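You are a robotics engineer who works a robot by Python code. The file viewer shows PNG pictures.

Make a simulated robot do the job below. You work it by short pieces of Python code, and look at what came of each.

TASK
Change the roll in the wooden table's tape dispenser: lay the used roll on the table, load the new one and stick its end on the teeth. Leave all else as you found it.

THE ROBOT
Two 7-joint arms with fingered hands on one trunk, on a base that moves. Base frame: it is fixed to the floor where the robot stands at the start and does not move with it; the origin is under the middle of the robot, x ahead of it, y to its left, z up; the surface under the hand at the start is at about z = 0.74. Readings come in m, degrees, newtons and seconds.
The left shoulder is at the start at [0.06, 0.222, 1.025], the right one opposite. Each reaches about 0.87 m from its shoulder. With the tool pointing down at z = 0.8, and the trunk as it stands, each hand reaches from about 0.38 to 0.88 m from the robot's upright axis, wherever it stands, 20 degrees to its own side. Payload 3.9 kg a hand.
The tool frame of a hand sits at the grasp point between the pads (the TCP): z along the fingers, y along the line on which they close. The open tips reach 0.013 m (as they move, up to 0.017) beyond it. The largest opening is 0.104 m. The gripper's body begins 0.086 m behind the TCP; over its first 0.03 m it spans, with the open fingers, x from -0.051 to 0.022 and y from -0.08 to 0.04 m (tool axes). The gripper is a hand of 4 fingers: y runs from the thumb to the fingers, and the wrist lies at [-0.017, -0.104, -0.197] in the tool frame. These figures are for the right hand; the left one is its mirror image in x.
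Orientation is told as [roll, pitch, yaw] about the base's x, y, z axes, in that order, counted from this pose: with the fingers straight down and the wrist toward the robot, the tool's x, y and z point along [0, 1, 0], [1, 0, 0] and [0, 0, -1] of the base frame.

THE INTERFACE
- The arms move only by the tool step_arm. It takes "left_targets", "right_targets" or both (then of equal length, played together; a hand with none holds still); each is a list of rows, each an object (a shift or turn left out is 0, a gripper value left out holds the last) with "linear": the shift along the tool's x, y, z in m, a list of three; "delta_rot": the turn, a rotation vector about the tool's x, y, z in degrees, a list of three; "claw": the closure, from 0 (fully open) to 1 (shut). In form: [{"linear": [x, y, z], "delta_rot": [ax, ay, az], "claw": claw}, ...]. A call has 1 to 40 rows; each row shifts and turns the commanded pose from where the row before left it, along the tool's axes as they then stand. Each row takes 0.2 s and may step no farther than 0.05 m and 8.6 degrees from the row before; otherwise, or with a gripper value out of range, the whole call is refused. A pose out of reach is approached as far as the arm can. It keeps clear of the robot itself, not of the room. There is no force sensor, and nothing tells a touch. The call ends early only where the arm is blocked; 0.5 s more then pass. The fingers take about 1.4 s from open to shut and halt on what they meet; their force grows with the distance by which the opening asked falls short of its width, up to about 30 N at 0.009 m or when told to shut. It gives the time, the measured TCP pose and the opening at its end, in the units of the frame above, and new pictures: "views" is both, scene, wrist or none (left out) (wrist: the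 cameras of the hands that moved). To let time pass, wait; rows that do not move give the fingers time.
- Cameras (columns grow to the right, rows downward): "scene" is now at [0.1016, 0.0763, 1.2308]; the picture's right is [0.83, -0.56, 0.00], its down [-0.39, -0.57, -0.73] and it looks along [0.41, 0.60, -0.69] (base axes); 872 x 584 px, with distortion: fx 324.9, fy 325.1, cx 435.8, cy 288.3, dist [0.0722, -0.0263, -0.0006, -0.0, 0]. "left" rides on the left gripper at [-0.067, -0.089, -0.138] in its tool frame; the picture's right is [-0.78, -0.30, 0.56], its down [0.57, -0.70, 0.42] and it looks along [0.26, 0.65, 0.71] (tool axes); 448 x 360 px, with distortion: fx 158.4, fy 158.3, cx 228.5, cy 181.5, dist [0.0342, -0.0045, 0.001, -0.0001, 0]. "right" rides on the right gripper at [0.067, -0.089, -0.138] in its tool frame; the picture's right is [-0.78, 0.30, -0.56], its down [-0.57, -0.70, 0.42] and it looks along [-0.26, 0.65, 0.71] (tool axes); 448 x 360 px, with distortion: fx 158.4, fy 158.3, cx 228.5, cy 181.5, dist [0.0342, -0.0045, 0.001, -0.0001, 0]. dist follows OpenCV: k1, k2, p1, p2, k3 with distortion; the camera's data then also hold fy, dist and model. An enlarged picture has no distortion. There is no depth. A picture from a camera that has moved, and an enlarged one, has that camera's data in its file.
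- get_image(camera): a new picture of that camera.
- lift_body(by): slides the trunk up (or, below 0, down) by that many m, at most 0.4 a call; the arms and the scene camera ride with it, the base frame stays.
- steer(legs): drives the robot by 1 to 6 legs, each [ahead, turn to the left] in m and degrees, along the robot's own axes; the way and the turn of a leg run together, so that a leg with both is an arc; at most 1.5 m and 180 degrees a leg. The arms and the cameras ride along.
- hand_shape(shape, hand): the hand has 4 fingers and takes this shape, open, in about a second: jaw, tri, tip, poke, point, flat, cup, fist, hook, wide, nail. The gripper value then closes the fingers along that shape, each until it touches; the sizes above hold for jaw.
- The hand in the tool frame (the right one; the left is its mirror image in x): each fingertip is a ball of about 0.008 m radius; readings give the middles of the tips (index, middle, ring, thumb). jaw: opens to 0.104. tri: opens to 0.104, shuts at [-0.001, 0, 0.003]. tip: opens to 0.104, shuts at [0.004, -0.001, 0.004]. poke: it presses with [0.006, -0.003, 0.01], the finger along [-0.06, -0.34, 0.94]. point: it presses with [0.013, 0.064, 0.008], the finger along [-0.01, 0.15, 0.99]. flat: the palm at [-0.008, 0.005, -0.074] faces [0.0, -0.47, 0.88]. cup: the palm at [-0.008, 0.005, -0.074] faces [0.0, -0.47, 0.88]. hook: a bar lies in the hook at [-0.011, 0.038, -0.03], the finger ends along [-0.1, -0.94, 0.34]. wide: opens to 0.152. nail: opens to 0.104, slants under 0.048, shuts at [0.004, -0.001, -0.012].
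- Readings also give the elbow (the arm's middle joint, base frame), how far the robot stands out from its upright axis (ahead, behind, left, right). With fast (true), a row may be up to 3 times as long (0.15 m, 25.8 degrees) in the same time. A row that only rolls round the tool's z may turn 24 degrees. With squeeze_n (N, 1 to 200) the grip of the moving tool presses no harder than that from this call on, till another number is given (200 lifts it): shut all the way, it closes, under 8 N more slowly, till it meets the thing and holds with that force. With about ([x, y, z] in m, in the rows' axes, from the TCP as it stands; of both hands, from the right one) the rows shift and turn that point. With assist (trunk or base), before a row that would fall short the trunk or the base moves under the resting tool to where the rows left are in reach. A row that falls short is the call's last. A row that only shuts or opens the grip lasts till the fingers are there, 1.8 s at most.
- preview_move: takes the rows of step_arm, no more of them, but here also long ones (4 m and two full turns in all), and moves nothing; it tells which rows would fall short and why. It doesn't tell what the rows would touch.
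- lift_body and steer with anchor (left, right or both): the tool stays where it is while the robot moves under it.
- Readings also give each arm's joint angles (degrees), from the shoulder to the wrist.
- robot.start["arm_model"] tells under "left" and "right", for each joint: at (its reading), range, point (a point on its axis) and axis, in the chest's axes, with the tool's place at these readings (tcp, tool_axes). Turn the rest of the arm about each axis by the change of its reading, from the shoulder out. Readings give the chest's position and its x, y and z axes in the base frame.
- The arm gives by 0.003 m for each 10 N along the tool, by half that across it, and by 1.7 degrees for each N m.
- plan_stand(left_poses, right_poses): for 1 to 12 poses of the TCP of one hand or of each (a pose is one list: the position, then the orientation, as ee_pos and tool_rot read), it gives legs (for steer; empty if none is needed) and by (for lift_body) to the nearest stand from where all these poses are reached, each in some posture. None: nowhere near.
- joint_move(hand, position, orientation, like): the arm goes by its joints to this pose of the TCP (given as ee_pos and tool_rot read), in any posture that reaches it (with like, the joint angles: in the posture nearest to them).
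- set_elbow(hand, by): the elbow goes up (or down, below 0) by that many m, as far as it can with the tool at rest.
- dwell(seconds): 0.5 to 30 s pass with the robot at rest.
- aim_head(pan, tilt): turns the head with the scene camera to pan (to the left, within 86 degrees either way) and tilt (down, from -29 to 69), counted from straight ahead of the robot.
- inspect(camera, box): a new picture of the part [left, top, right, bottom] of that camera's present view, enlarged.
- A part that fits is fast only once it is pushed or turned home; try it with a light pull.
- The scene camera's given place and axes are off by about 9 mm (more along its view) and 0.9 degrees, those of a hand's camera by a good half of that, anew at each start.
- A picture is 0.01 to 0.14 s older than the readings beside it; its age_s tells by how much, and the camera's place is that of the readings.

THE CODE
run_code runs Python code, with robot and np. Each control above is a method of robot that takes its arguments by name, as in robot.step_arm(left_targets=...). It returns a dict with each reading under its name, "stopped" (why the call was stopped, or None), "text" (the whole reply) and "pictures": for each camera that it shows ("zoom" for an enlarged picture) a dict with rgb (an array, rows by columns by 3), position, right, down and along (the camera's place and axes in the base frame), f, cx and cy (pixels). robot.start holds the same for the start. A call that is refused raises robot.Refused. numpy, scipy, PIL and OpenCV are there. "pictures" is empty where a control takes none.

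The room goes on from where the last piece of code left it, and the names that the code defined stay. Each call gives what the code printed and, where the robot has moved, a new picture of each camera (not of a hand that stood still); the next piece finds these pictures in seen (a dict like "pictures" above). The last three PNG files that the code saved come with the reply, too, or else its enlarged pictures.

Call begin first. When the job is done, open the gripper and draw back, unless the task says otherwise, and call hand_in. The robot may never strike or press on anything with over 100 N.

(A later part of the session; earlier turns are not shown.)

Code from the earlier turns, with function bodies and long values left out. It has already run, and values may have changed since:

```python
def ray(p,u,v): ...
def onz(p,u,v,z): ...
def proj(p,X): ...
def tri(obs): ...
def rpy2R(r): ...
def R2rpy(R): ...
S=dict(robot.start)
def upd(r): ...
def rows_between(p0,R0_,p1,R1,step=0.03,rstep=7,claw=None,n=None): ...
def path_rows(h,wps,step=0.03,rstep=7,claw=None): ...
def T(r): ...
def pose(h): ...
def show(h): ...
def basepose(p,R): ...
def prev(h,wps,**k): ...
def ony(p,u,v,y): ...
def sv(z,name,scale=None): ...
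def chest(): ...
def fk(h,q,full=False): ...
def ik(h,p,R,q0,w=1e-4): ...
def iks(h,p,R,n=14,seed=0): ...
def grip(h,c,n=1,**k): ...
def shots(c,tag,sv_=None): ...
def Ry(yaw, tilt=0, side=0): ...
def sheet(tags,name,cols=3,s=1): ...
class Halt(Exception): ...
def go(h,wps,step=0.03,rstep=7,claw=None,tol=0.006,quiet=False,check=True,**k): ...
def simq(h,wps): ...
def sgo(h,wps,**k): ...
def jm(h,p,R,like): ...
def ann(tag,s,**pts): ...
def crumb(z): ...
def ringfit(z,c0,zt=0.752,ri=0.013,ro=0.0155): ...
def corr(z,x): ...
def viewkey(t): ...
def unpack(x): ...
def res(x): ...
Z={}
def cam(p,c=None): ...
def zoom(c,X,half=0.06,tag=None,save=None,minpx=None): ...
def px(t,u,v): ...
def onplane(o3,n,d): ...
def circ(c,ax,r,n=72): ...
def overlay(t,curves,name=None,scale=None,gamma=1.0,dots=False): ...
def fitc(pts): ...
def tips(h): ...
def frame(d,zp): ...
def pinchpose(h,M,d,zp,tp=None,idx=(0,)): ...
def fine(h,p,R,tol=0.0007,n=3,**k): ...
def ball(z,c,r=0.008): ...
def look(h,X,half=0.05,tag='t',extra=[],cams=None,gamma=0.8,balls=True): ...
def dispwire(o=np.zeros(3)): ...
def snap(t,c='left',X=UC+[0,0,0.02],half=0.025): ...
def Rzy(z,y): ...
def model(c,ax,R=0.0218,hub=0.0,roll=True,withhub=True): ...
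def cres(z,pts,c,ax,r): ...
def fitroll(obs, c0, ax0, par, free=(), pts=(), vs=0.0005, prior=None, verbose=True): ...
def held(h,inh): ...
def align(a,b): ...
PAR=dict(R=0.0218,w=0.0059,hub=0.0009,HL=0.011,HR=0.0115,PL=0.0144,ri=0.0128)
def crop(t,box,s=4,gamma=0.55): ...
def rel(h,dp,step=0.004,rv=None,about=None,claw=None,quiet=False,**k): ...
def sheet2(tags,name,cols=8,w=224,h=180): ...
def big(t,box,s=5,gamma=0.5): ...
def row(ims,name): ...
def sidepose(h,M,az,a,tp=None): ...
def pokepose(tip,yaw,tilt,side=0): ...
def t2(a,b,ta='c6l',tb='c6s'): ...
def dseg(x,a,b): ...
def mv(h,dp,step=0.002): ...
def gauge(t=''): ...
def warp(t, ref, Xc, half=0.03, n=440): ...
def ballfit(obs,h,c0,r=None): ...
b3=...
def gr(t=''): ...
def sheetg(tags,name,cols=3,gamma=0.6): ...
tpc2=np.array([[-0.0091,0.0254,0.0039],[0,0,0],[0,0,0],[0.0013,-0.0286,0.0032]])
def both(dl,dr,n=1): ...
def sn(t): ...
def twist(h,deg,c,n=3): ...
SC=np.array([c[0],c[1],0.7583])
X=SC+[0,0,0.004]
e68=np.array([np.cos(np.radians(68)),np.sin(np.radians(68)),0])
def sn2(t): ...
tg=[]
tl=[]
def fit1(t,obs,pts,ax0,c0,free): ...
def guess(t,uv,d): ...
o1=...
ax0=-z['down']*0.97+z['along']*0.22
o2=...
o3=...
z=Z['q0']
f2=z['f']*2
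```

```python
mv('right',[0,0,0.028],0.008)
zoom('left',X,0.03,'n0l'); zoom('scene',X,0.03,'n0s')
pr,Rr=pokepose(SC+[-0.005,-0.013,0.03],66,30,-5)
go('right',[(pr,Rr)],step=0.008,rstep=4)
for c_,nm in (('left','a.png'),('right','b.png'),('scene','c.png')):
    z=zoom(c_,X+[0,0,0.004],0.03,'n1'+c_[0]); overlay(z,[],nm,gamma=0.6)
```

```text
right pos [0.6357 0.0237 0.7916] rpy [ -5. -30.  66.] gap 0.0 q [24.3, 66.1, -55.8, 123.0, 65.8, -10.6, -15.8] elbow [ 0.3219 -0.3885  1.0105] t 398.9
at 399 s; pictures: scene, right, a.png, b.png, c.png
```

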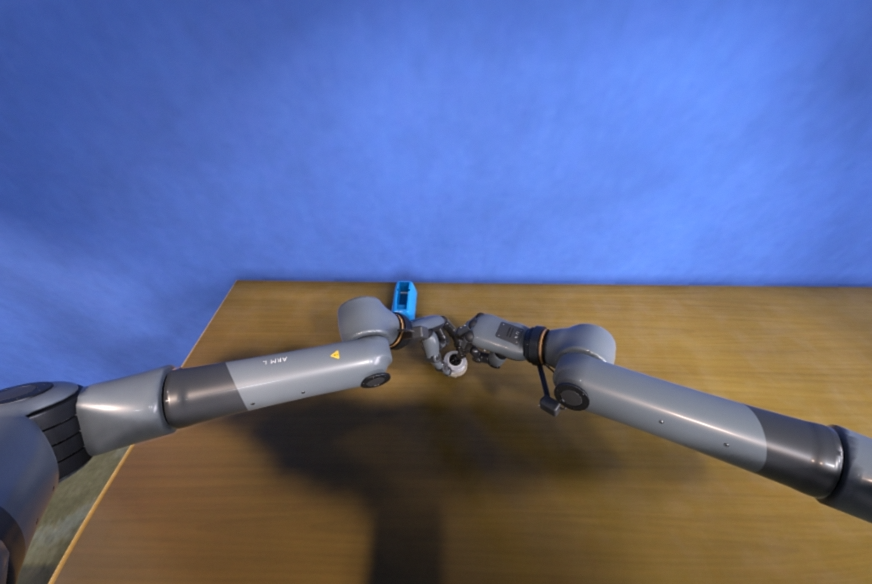

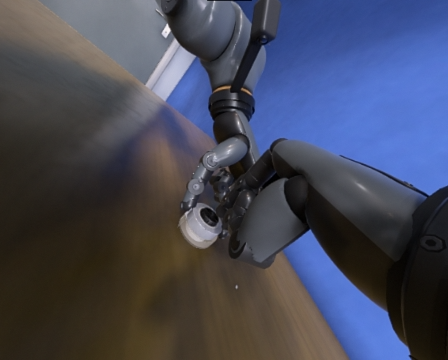

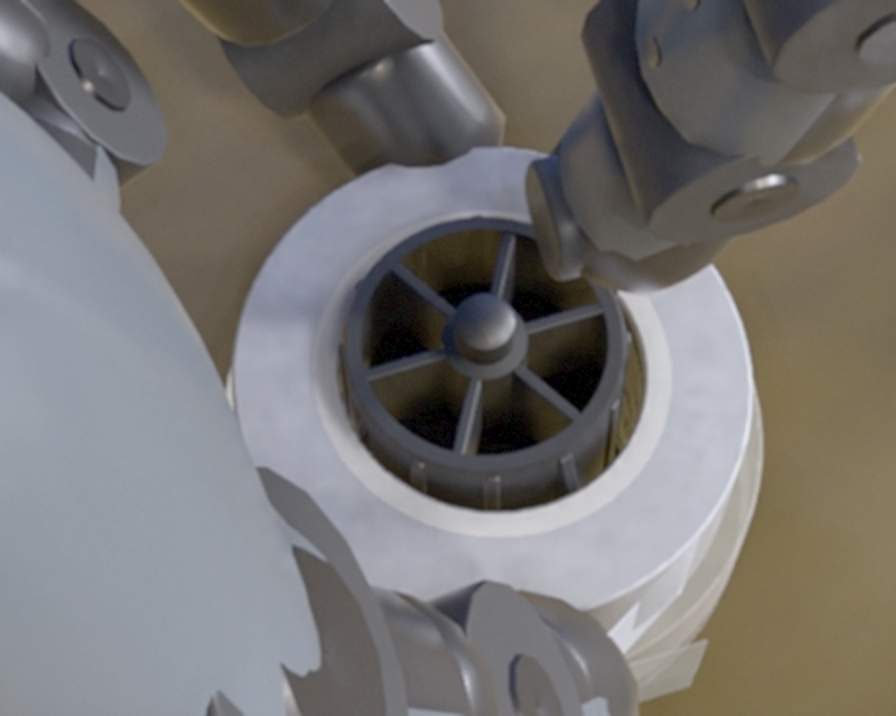

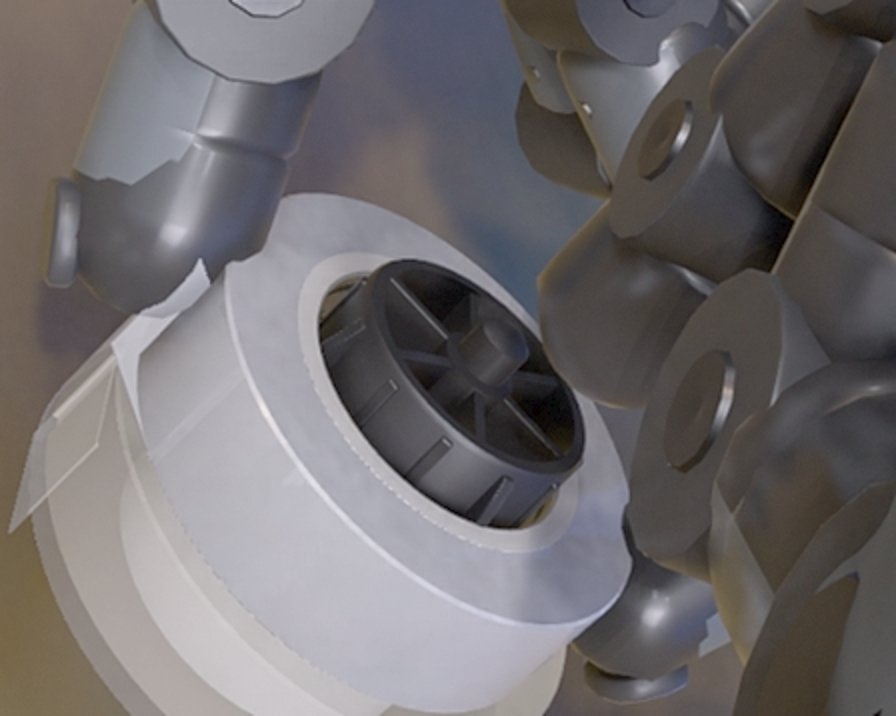

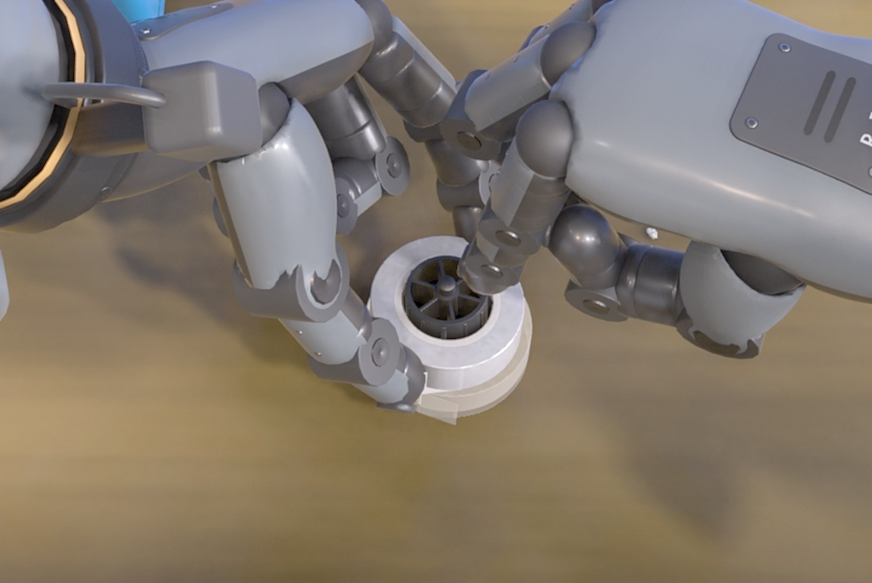

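```python
b4,r4=ballfit([('n1r',[(539,282),(539,322),(548,355),(572,385),(600,403),(630,407)]),('n1l',[(590,277),(635,293),(675,284)])],'right',b3,r=7.9)
pin,e=tri([px('n1l',485,315),px('n1r',503,340),px('n1s',447,284)]); print(pin,e)
p0r,R0r=Z['n1r']['R']; bw=p0r+R0r@b4; print('ball',bw)
d=pin+[0,0,0.0095]-bw-e68*0.0003; print(d)
CM={'left':pose('left')[0].copy(),'right':pose('right')[0].copy()}
mv('right',[d[0],d[1],0],0.004); mv('right',[0,0,d[2]],0.002); gauge()
X=np.array([pin[0],pin[1],0.764]); tg=[]; tl=[]
sn('o0')
for i in range(3):
    mv('right',np.array([0,0,-0.004])-e68*0.0003,0.002); gauge(); sn('o%d'%(i+1))
sheetg(tg+tl,'a.png',4)
```

```text
ball [6.77 0.11 3.47] r 7.5 sd [0.17 0.17 0.29 1.  ] rms 1.08
[0.6356 0.0394 0.7721] [0.0007563201448007328, 0.0005965947257093498, 0.0005976839878800831]
ball [0.6306 0.0283 0.7882]
[ 0.0048  0.0108 -0.0066]
 L [-0.1  0.   0. ] z 0.7598 tips [0.7594 0.7605] | R [-1.5 -0.6  2.2] tip [0.6362 0.0392 0.7802]
 L [0. 0. 0.] z 0.7598 tips [0.7594 0.7605] | R [-2.4 -0.3  0.1] tip [0.6369 0.0386 0.7783]
 L [ 0.2 -0.1 -0.1] z 0.7599 tips [0.7595 0.7606] | R [-1.7 -1.6 -3.4] tip [0.6361 0.0396 0.7778]
 L [ 0.5 -0.4 -0.6] z 0.7604 tips [0.76   0.7611] | R [-1.4 -0.5 -7.7] tip [0.6365 0.0395 0.7777]
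at 403 s; pictures: scene, right, a.png
```

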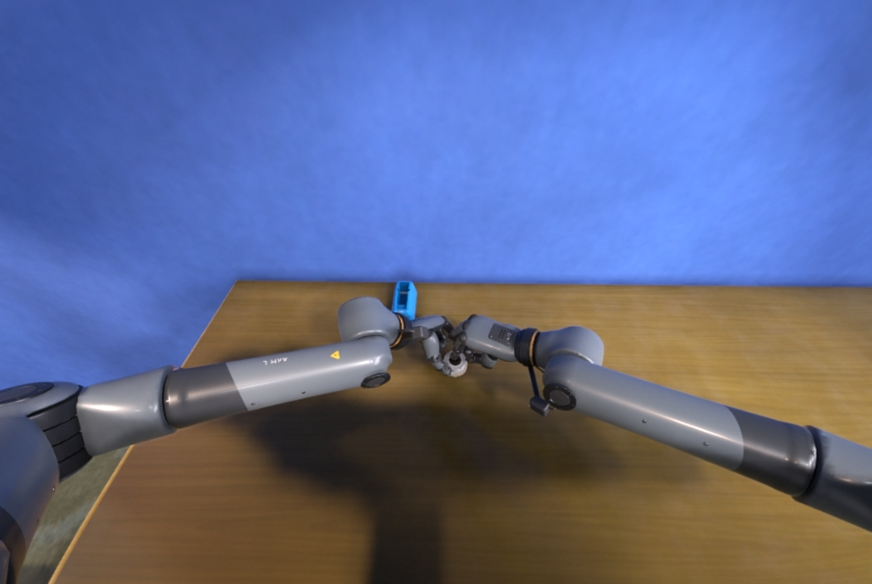

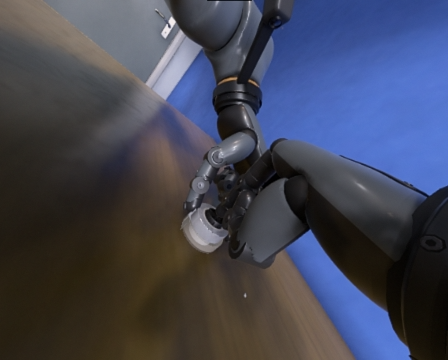

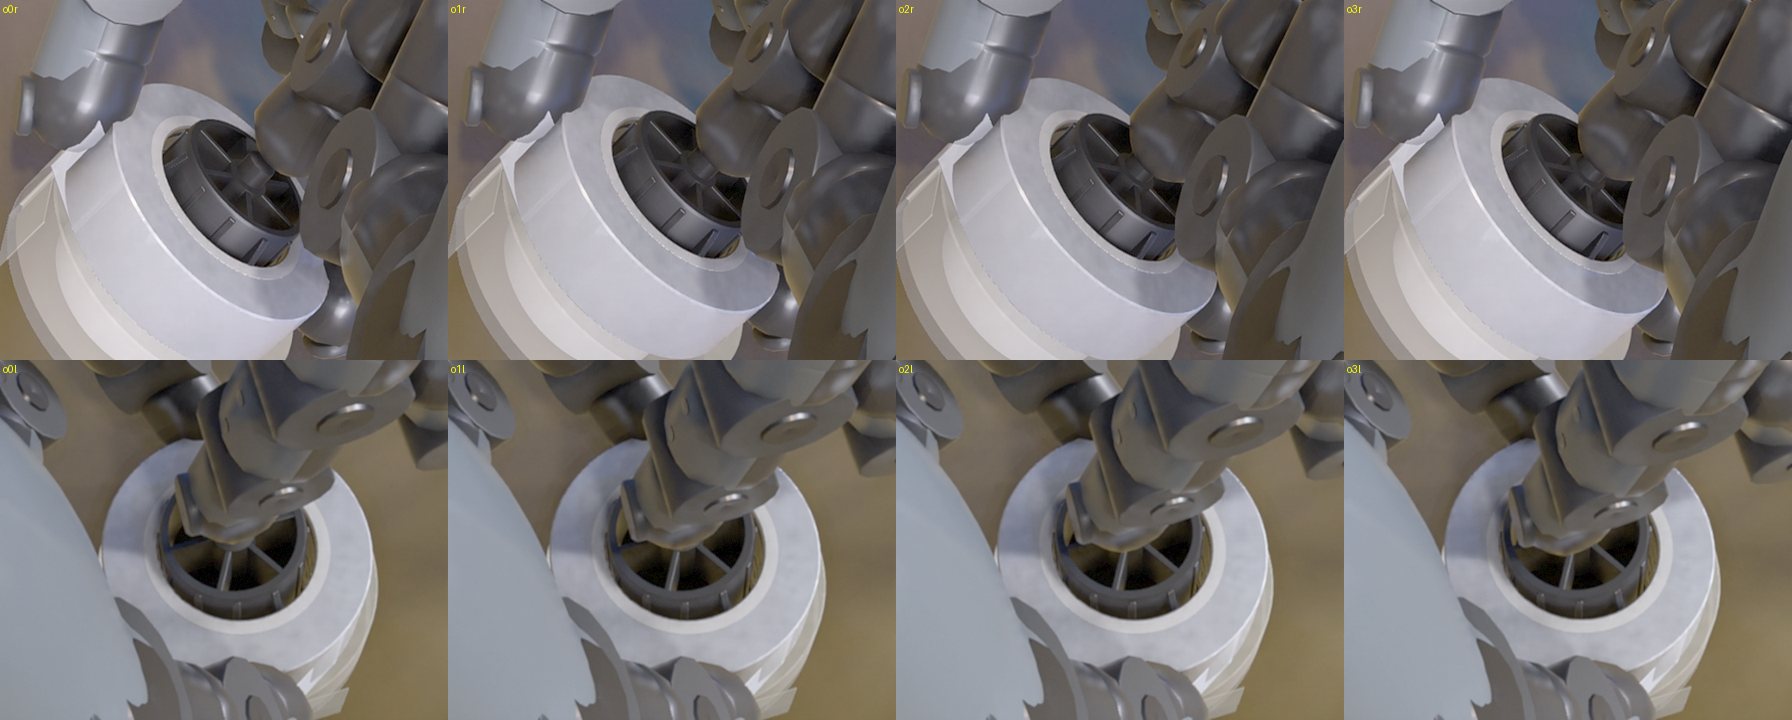

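```python
tg=[]; tl=[]
for i in range(3):
    mv('right',np.array([0,0,-0.0025])-e68*0.0006,0.0013); gauge(); sn('p%d'%(i+1))
    if tips('right')[0][2]<0.7745: break
sheetg(tg+tl,'a.png',len(tg))
```

```text
L [ 0.6 -0.4 -0.6] z 0.7604 tips [0.7601 0.7609] | R [-1.1 -1.6 -9.5] tip [0.6355 0.0401 0.7765]
 L [ 0.8 -0.4 -0.7] z 0.7605 tips [0.7602 0.761 ] | R [ -1.3  -2.5 -11.8] tip [0.6355 0.0405 0.7763]
 L [ 0.7 -0.5 -0.5] z 0.7603 tips [0.76   0.7608] | R [ -1.5  -2.7 -14.5] tip [0.6364 0.0396 0.7772]
at 406 s; pictures: scene, a.png
```

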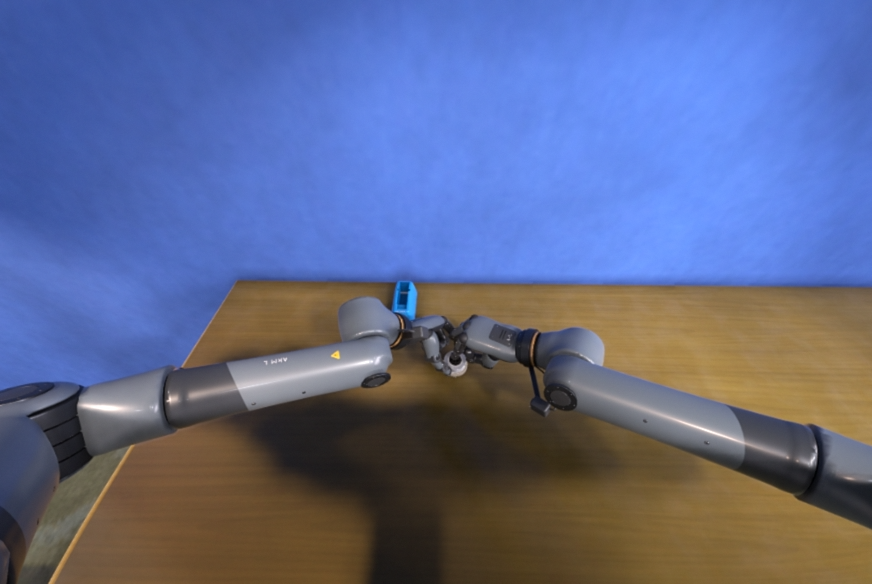

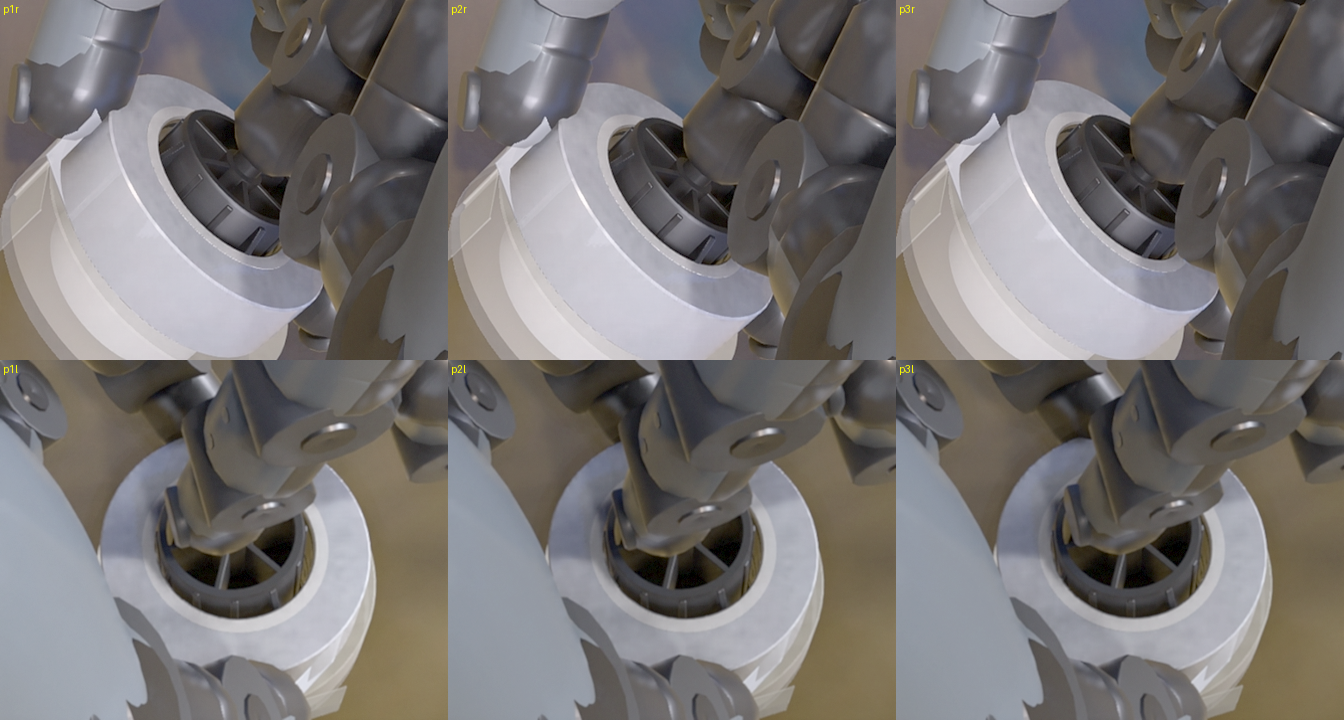

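```python
mv('right',np.array([0,0,0.012])+e68*0.0015,0.002); gauge()
mv('right',np.array([0,0,0.012])+e68*0.001,0.003); gauge()
mv('right',np.array([0,0,0.006])-e68*0.02,0.006); gauge()
row([overlay('u1l',[],gamma=0.5),overlay('u1r',[],gamma=0.6)],'a.png')
row([crop('r_d_3',[220,200,620,520],4,0.5),crop('l_d_2',[160,200,560,520],4,0.5)],'b.png')
row([overlay('h4_l',[],gamma=0.5),overlay('p1_l',[],gamma=0.5)],'c.png')
```

```text
L [ 0.4 -0.4 -0.4] z 0.7602 tips [0.7598 0.7612] | R [-2.5 -2.  -3.3] tip [0.6361 0.0358 0.7764]
 L [-0.6 -0.3 -0.2] z 0.76 tips [0.7596 0.7606] | R [-1.1  0.5  0.6] tip [0.6366 0.0382 0.7851]
 L [-0.5 -0.3 -0.2] z 0.76 tips [0.7596 0.7606] | R [-0.5  0.2  0.8] tip [0.6286 0.0199 0.7909]
at 410 s; pictures: scene, right, a.png, b.png, c.png
```

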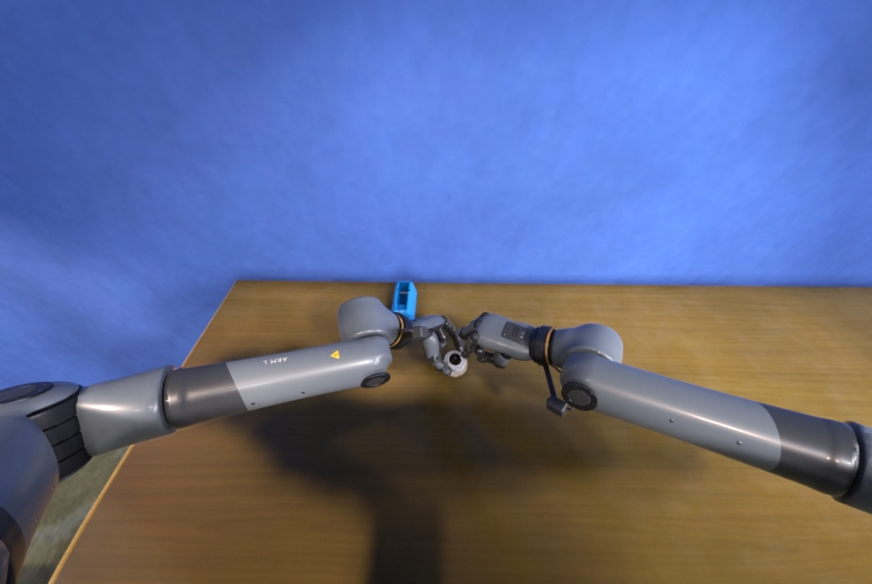

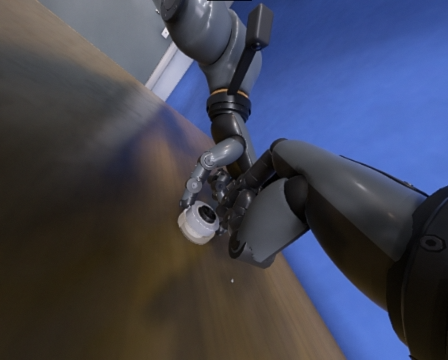

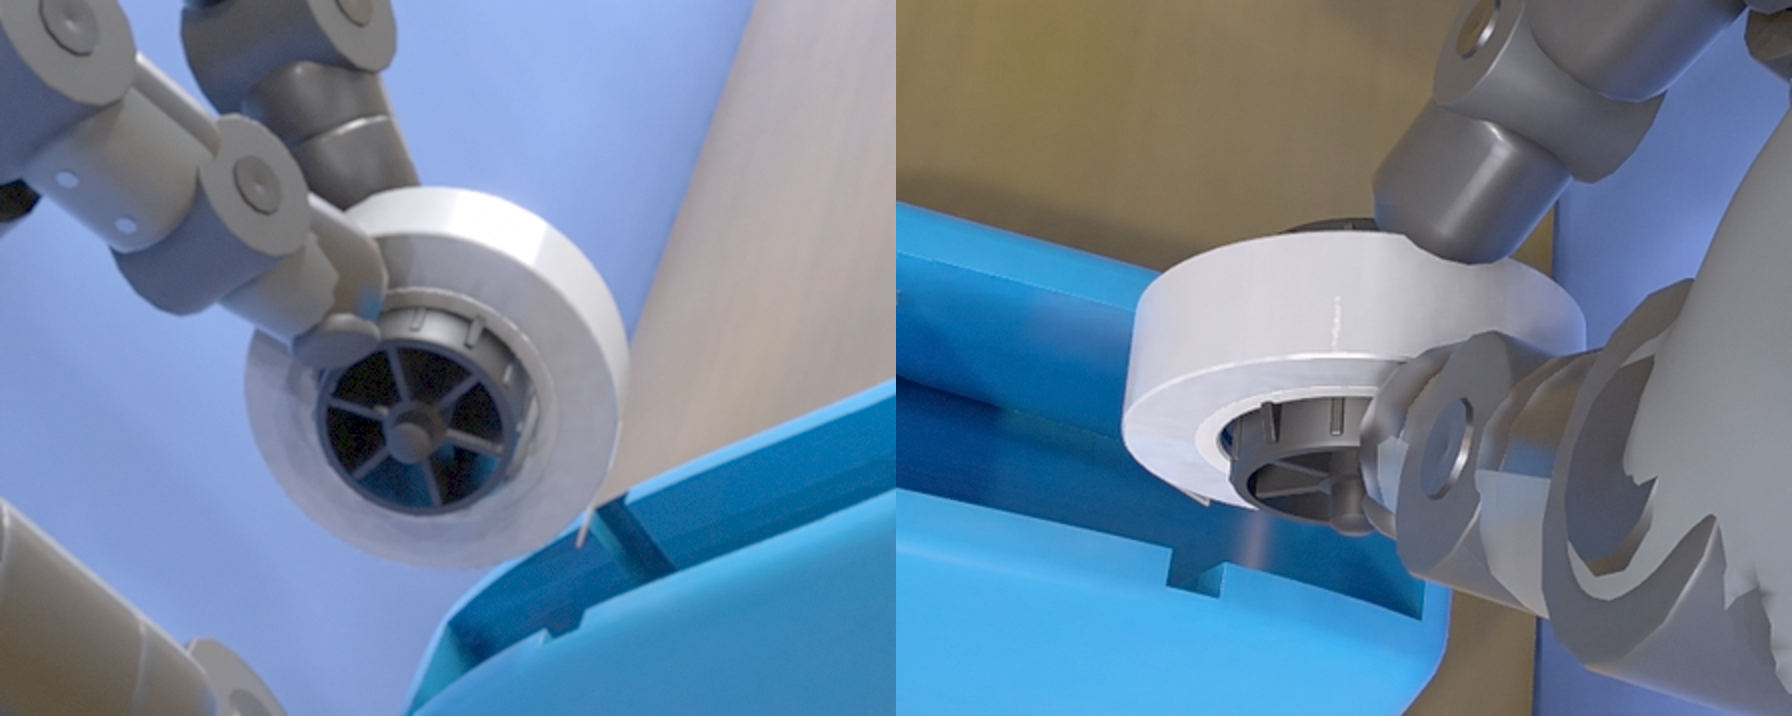

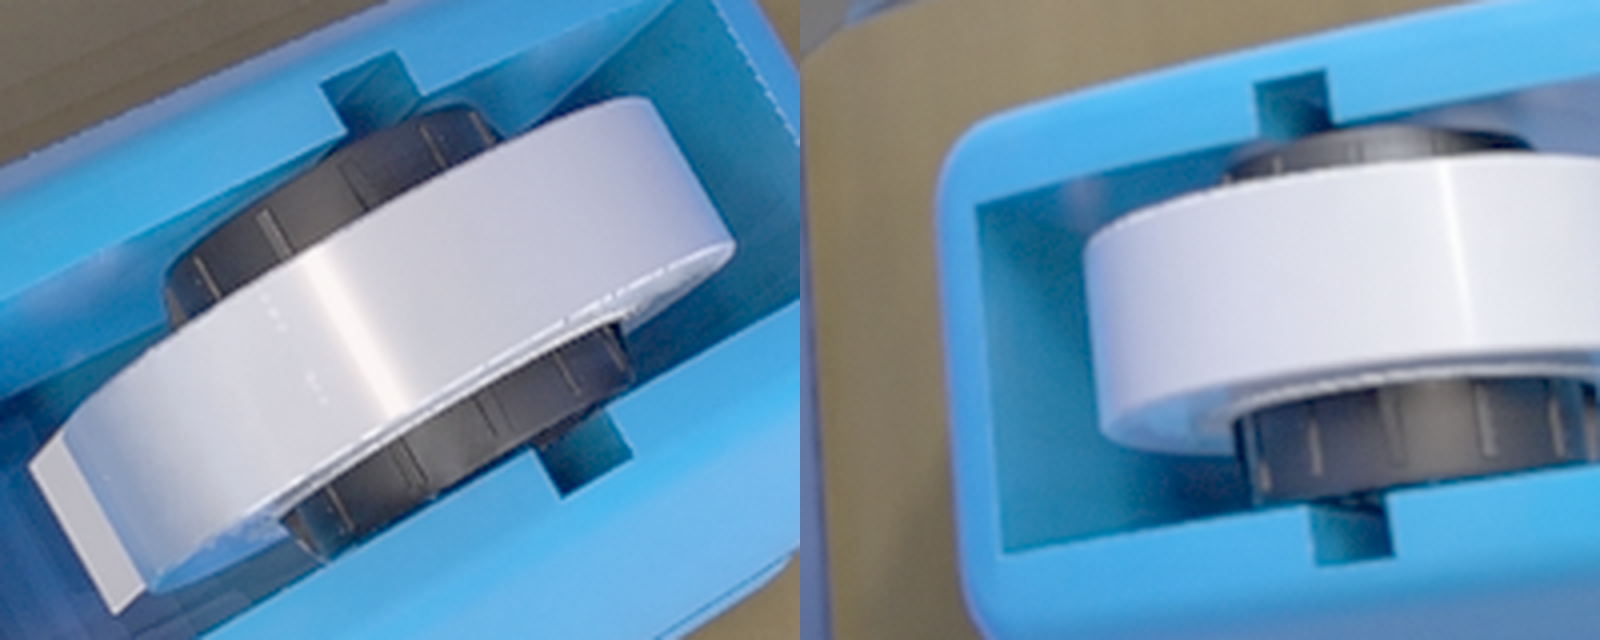

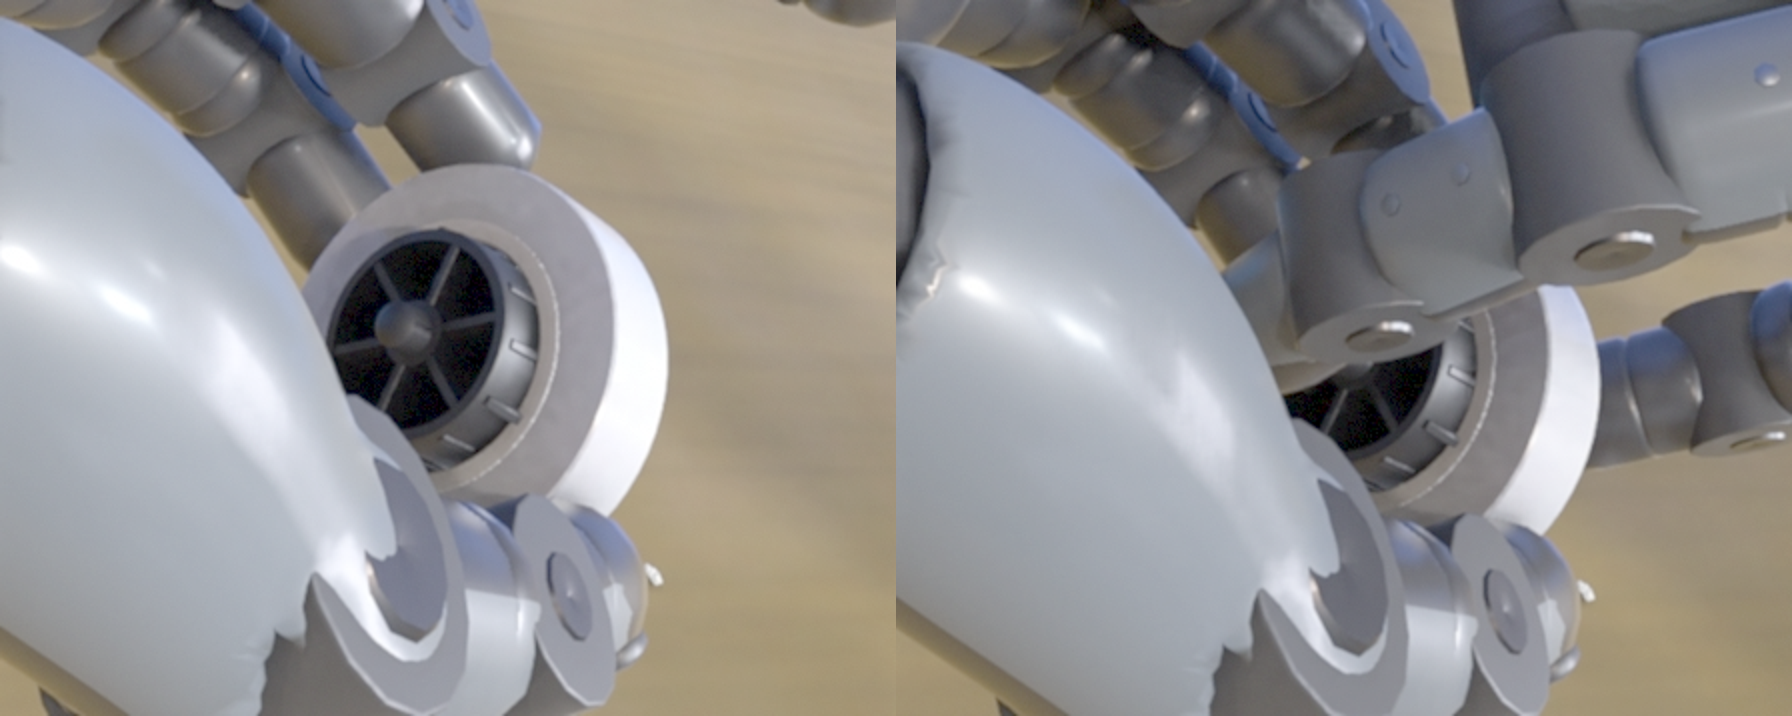

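```python
go('right',[(np.array([0.61,-0.05,0.83]),Ry(75,25))])
r=upd(robot.hand_shape(shape='tip',hand='right')); S['right_shape']='tip'
grip('right',0.42,n=1,squeeze_n=12)
tpR=np.array(S['right_fingertips']); print(tpR)
grip('left',0.45,n=1,squeeze_n=12)
def az_(a): return np.array([np.cos(np.radians(a)),np.sin(np.radians(a)),0])
def leanpose(h,M,az,leanaz,a,tp=None):
    zp=-az_(leanaz)*np.sin(np.radians(a))+np.array([0,0,-1.])*np.cos(np.radians(a))
    return pinchpose(h,M,az_(az),zp,tp)
SC=np.array([0.6356,0.0394,0.7583])
for az in (-55,-65):
    p,R=leanpose('left',SC+az_(az+90)*0.005+[0,0,0.002],az,az+90,40,tpc2); q,e=simq('left',[(p,R)])[-1]; print('L',az,np.round(q),round(e,4),fk('left',q,True)[2][3].round(2))
    for a in (35,45):
        p,R=leanpose('right',SC+az_(az-90)*0.006+[0,0,-0.009],az+180,az-90,a); o=simq('right',[(p+[0,0,0.05],R),(p,R)]); q,e=o[-1]
        print('  R',a,np.round(R2rpy(R)),np.round(q),round(e,4),fk('right',q,True)[2][3].round(2),max(x[3] for x,_ in o).round())
zoom('scene',SC,0.035,'r0s'); overlay('r0s',[],'a.png',gamma=0.8)
```

```text
right pos [ 0.609  -0.0483  0.8318] rpy [ -0.1 -25.1  75.2] gap 0.0 q [25.7, 79.6, -41.2, 121.8, 126.7, -32.7, -61.9] elbow [ 0.3062 -0.4129  1.0767] t 411.7
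[[ 0.0103  0.0354  0.0039]
 [-0.0116 -0.0022 -0.0458]
 [-0.0297 -0.0073 -0.0541]
 [ 0.     -0.0386  0.003 ]]
L -55 [ 48.  41. -61.  94.  95. -47.  12.] 0.0 [0.44 0.44 0.99]
  R 35 [-35.  -5. 119.] [ 36.  60. -58. 116.  95. -37. -89.] 0.0 [ 0.37 -0.36  1.01] 122.0
  R 45 [-45.  -6. 120.] [  29.   61.  -55.  118.   98.  -30. -101.] 0.0 [ 0.35 -0.37  1.  ] 124.0
L -65 [ 51.  36. -59.  85. 101. -57.  -1.] 0.0 [0.45 0.42 0.99]
  R 35 [-35.  -5. 109.] [ 34.  61. -62. 121.  75. -28. -66.] 0.0 [ 0.36 -0.37  1.01] 126.0
  R 45 [-45.  -6. 110.] [ 27.  62. -60. 122.  68. -19. -71.] 0.0 [ 0.34 -0.38  1.  ] 128.0
at 416 s; pictures: scene, right, left, a.png
```

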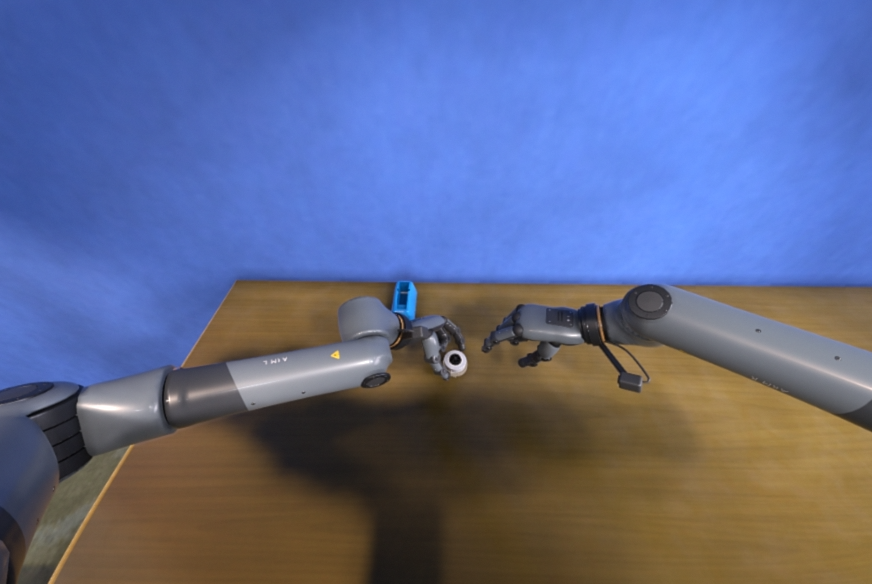

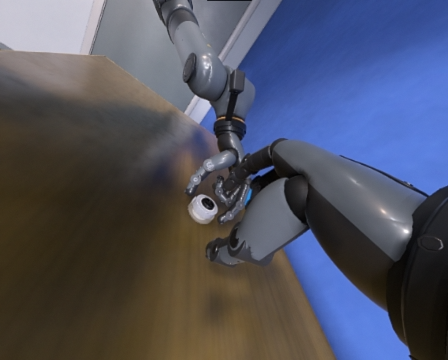

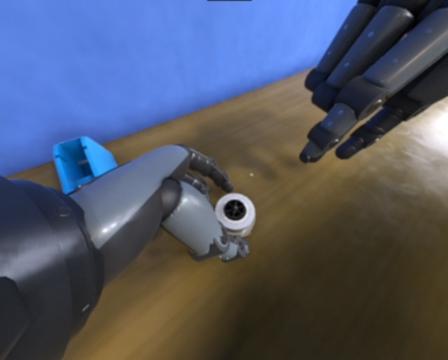

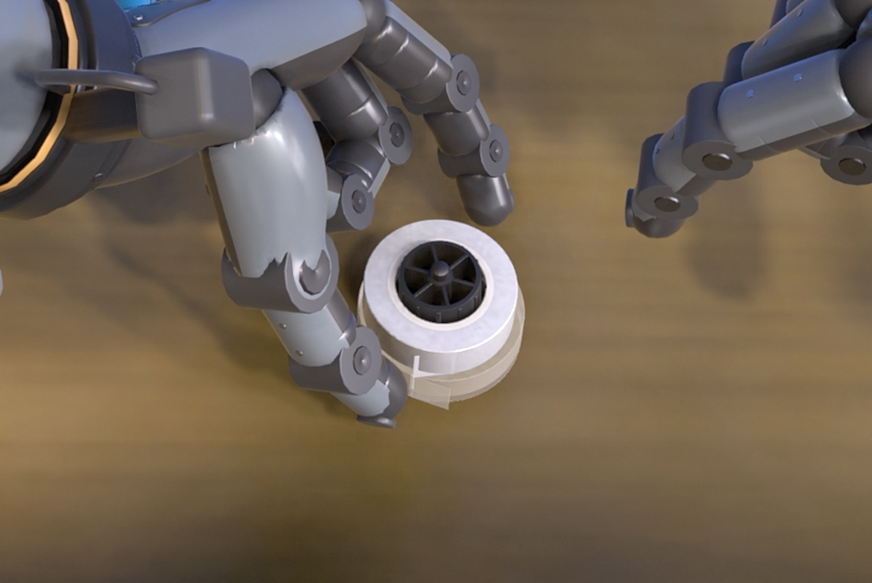

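```python
for uv in ((408,378),(449,391)):
    P=onz(*px('r0s',*uv),0.752); d=P-SC; print(np.degrees(np.arctan2(d[1],d[0])).round(),np.linalg.norm(d[:2]).round(4))
print(onz(*px('r0s',439,268),0.772))
AZ=-62
pL,RL=leanpose('left',SC+az_(AZ+90)*0.005+[0,0,0.0022],AZ,AZ+90,40,tpc2)
pl,Rl=pose('left')
go('left',[(pl+[0,0,0.02],Rl),(pL+az_(AZ+90)*0.03+[0,0,0.025],RL)],step=0.012,rstep=5)
tpRc=np.array([[0.0095,0.028,0.004],[0,0,0],[0,0,0],[-0.0005,-0.031,0.003]])
pR,RR=leanpose('right',SC+az_(AZ-90)*0.006+[0,0,-0.0086],AZ+180,AZ-90,40,tpRc)
sgo('right',[(pR+az_(AZ-90)*0.03+[0,-0.01,0.06],RR),(pR+[0,0,0.03],RR)],step=0.02,rstep=6)
go('right',[(pR+[0,0,0.004],RR)],step=0.006); print(tips('right'))
look('right',SC,0.04,'r1',cams=['right','left','scene'])
```

```text
157.0 0.0246
-176.0 0.0268
[0.6366 0.0403 0.772 ]
left pos [0.6726 0.0585 0.7867] rpy [-39.5   6.4 -53. ] gap 0.058 q [56.6, 39.7, -62.9, 84.0, 108.3, -54.3, -0.7] elbow [0.4638 0.4263 1.0249] t 418.2
right pos [0.6311 0.0357 0.7871] rpy [-39.6  -6.7 111. ] gap 0.0629 q [33.5, 65.6, -59.3, 124.8, 79.5, -24.9, -71.4] elbow [ 0.3509 -0.3793  1.0249] t 421.1
right pos [0.6318 0.0377 0.7573] rpy [-39.6  -6.7 111.5] gap 0.0629 q [32.7, 63.2, -61.3, 121.4, 80.6, -23.6, -75.8] elbow [ 0.3551 -0.3745  1.0129] t 422.3
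[[0.6134 0.0706 0.7522]
 [0.6155 0.0236 0.7994]
 [0.6262 0.0201 0.8167]
 [0.6475 0.003  0.7505]]
at 422 s; pictures: scene, right, left, a.png, b.png, c.png
```

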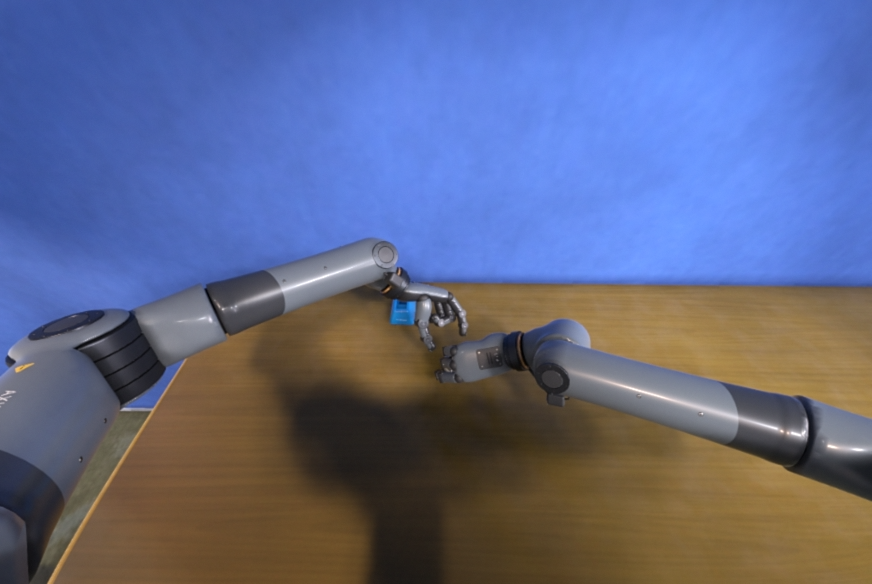

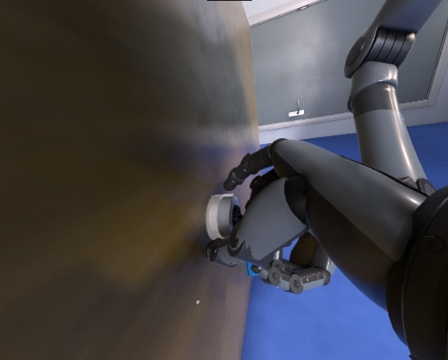

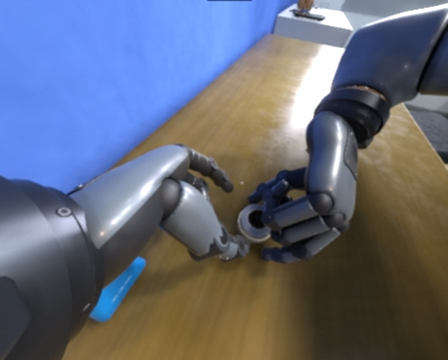

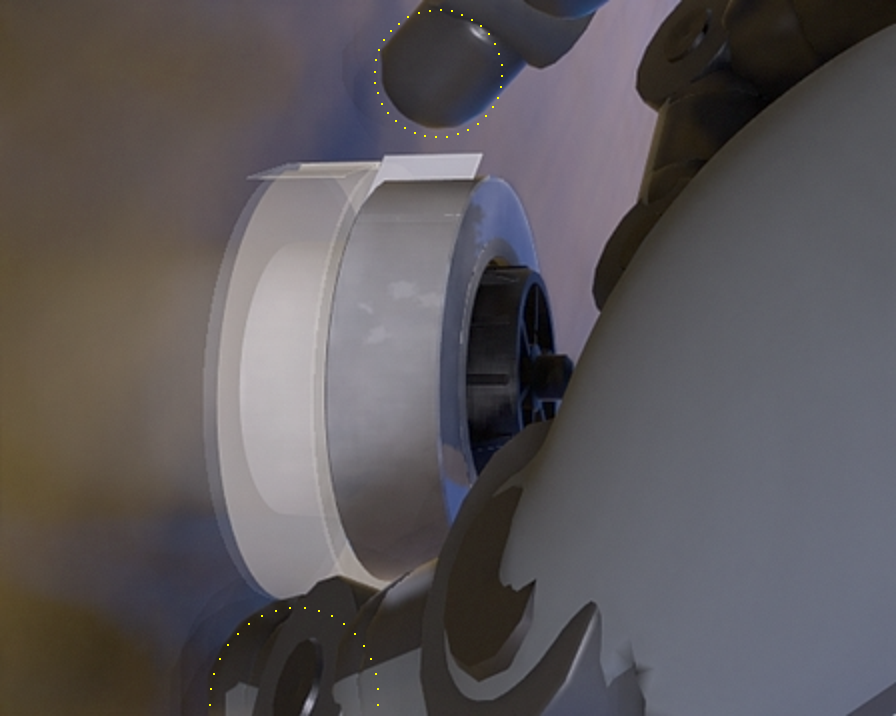

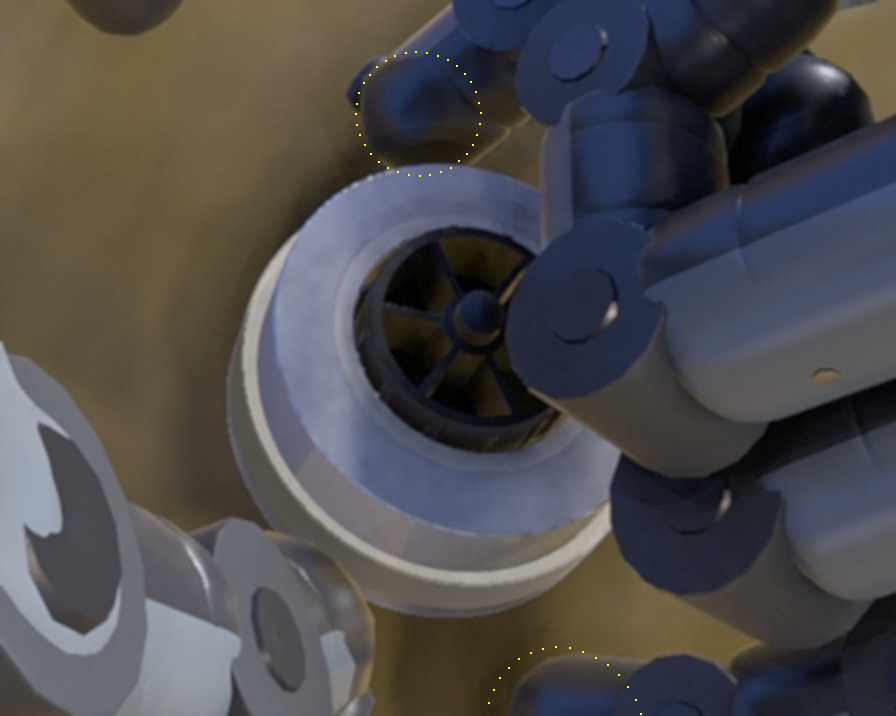

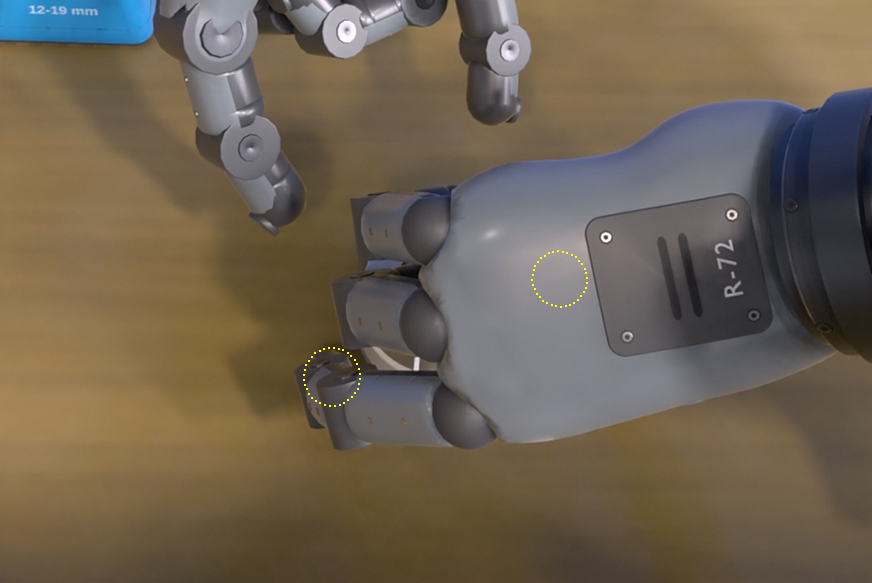

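```python
grip('right',0.47,n=1)
print(tips('right')[[0,3]])
fine('right',pR+[0.0005,0.0005,0.0008],RR,step=0.002)
print(tips('right')[[0,3]])
grip('right',0.55,n=1,squeeze_n=10); grip('right',1.0,n=1,squeeze_n=10); show('right'); print(tips('right')[[0,3]])
grip('left',0.5,n=1)
go('left',[(pL+az_(AZ+90)*0.014+[0,0,0.012],RL),(pL+az_(AZ+90)*0.004+[0,0,0.003],RL)],step=0.005)
print(tips('left')[[0,3]])
look('left',SC,0.04,'r2',cams=['right','left'])
```

```text
[[0.6141 0.0685 0.7522]
 [0.6466 0.0056 0.751 ]]
right pos [0.6309 0.0383 0.7573] rpy [-39.2  -7.  111.3] gap 0.0554 q [32.7, 63.0, -61.4, 121.2, 80.8, -23.7, -75.6] elbow [ 0.3518 -0.3744  1.0125] t 425.6
[[0.6134 0.069  0.752 ]
 [0.646  0.0051 0.751 ]]
right pos [0.6313 0.0376 0.7557] rpy [-39.   -7.1 111.2] gap 0.0378 q [32.7, 63.0, -61.4, 121.1, 81.1, -23.6, -75.7] elbow [ 0.3518 -0.3744  1.0125] t 427.8
[[0.6178 0.0603 0.7503]
 [0.6417 0.0128 0.7509]]
left pos [0.6489 0.0449 0.7636] rpy [-39.4   6.4 -53.4] gap 0.0522 q [55.1, 39.7, -66.1, 87.3, 106.3, -50.2, 0.9] elbow [0.4573 0.4291 1.0153] t 430.5
[[0.6606 0.0125 0.7632]
 [0.6269 0.0712 0.7649]]
at 431 s; pictures: scene, right, left, a.png, b.png
```

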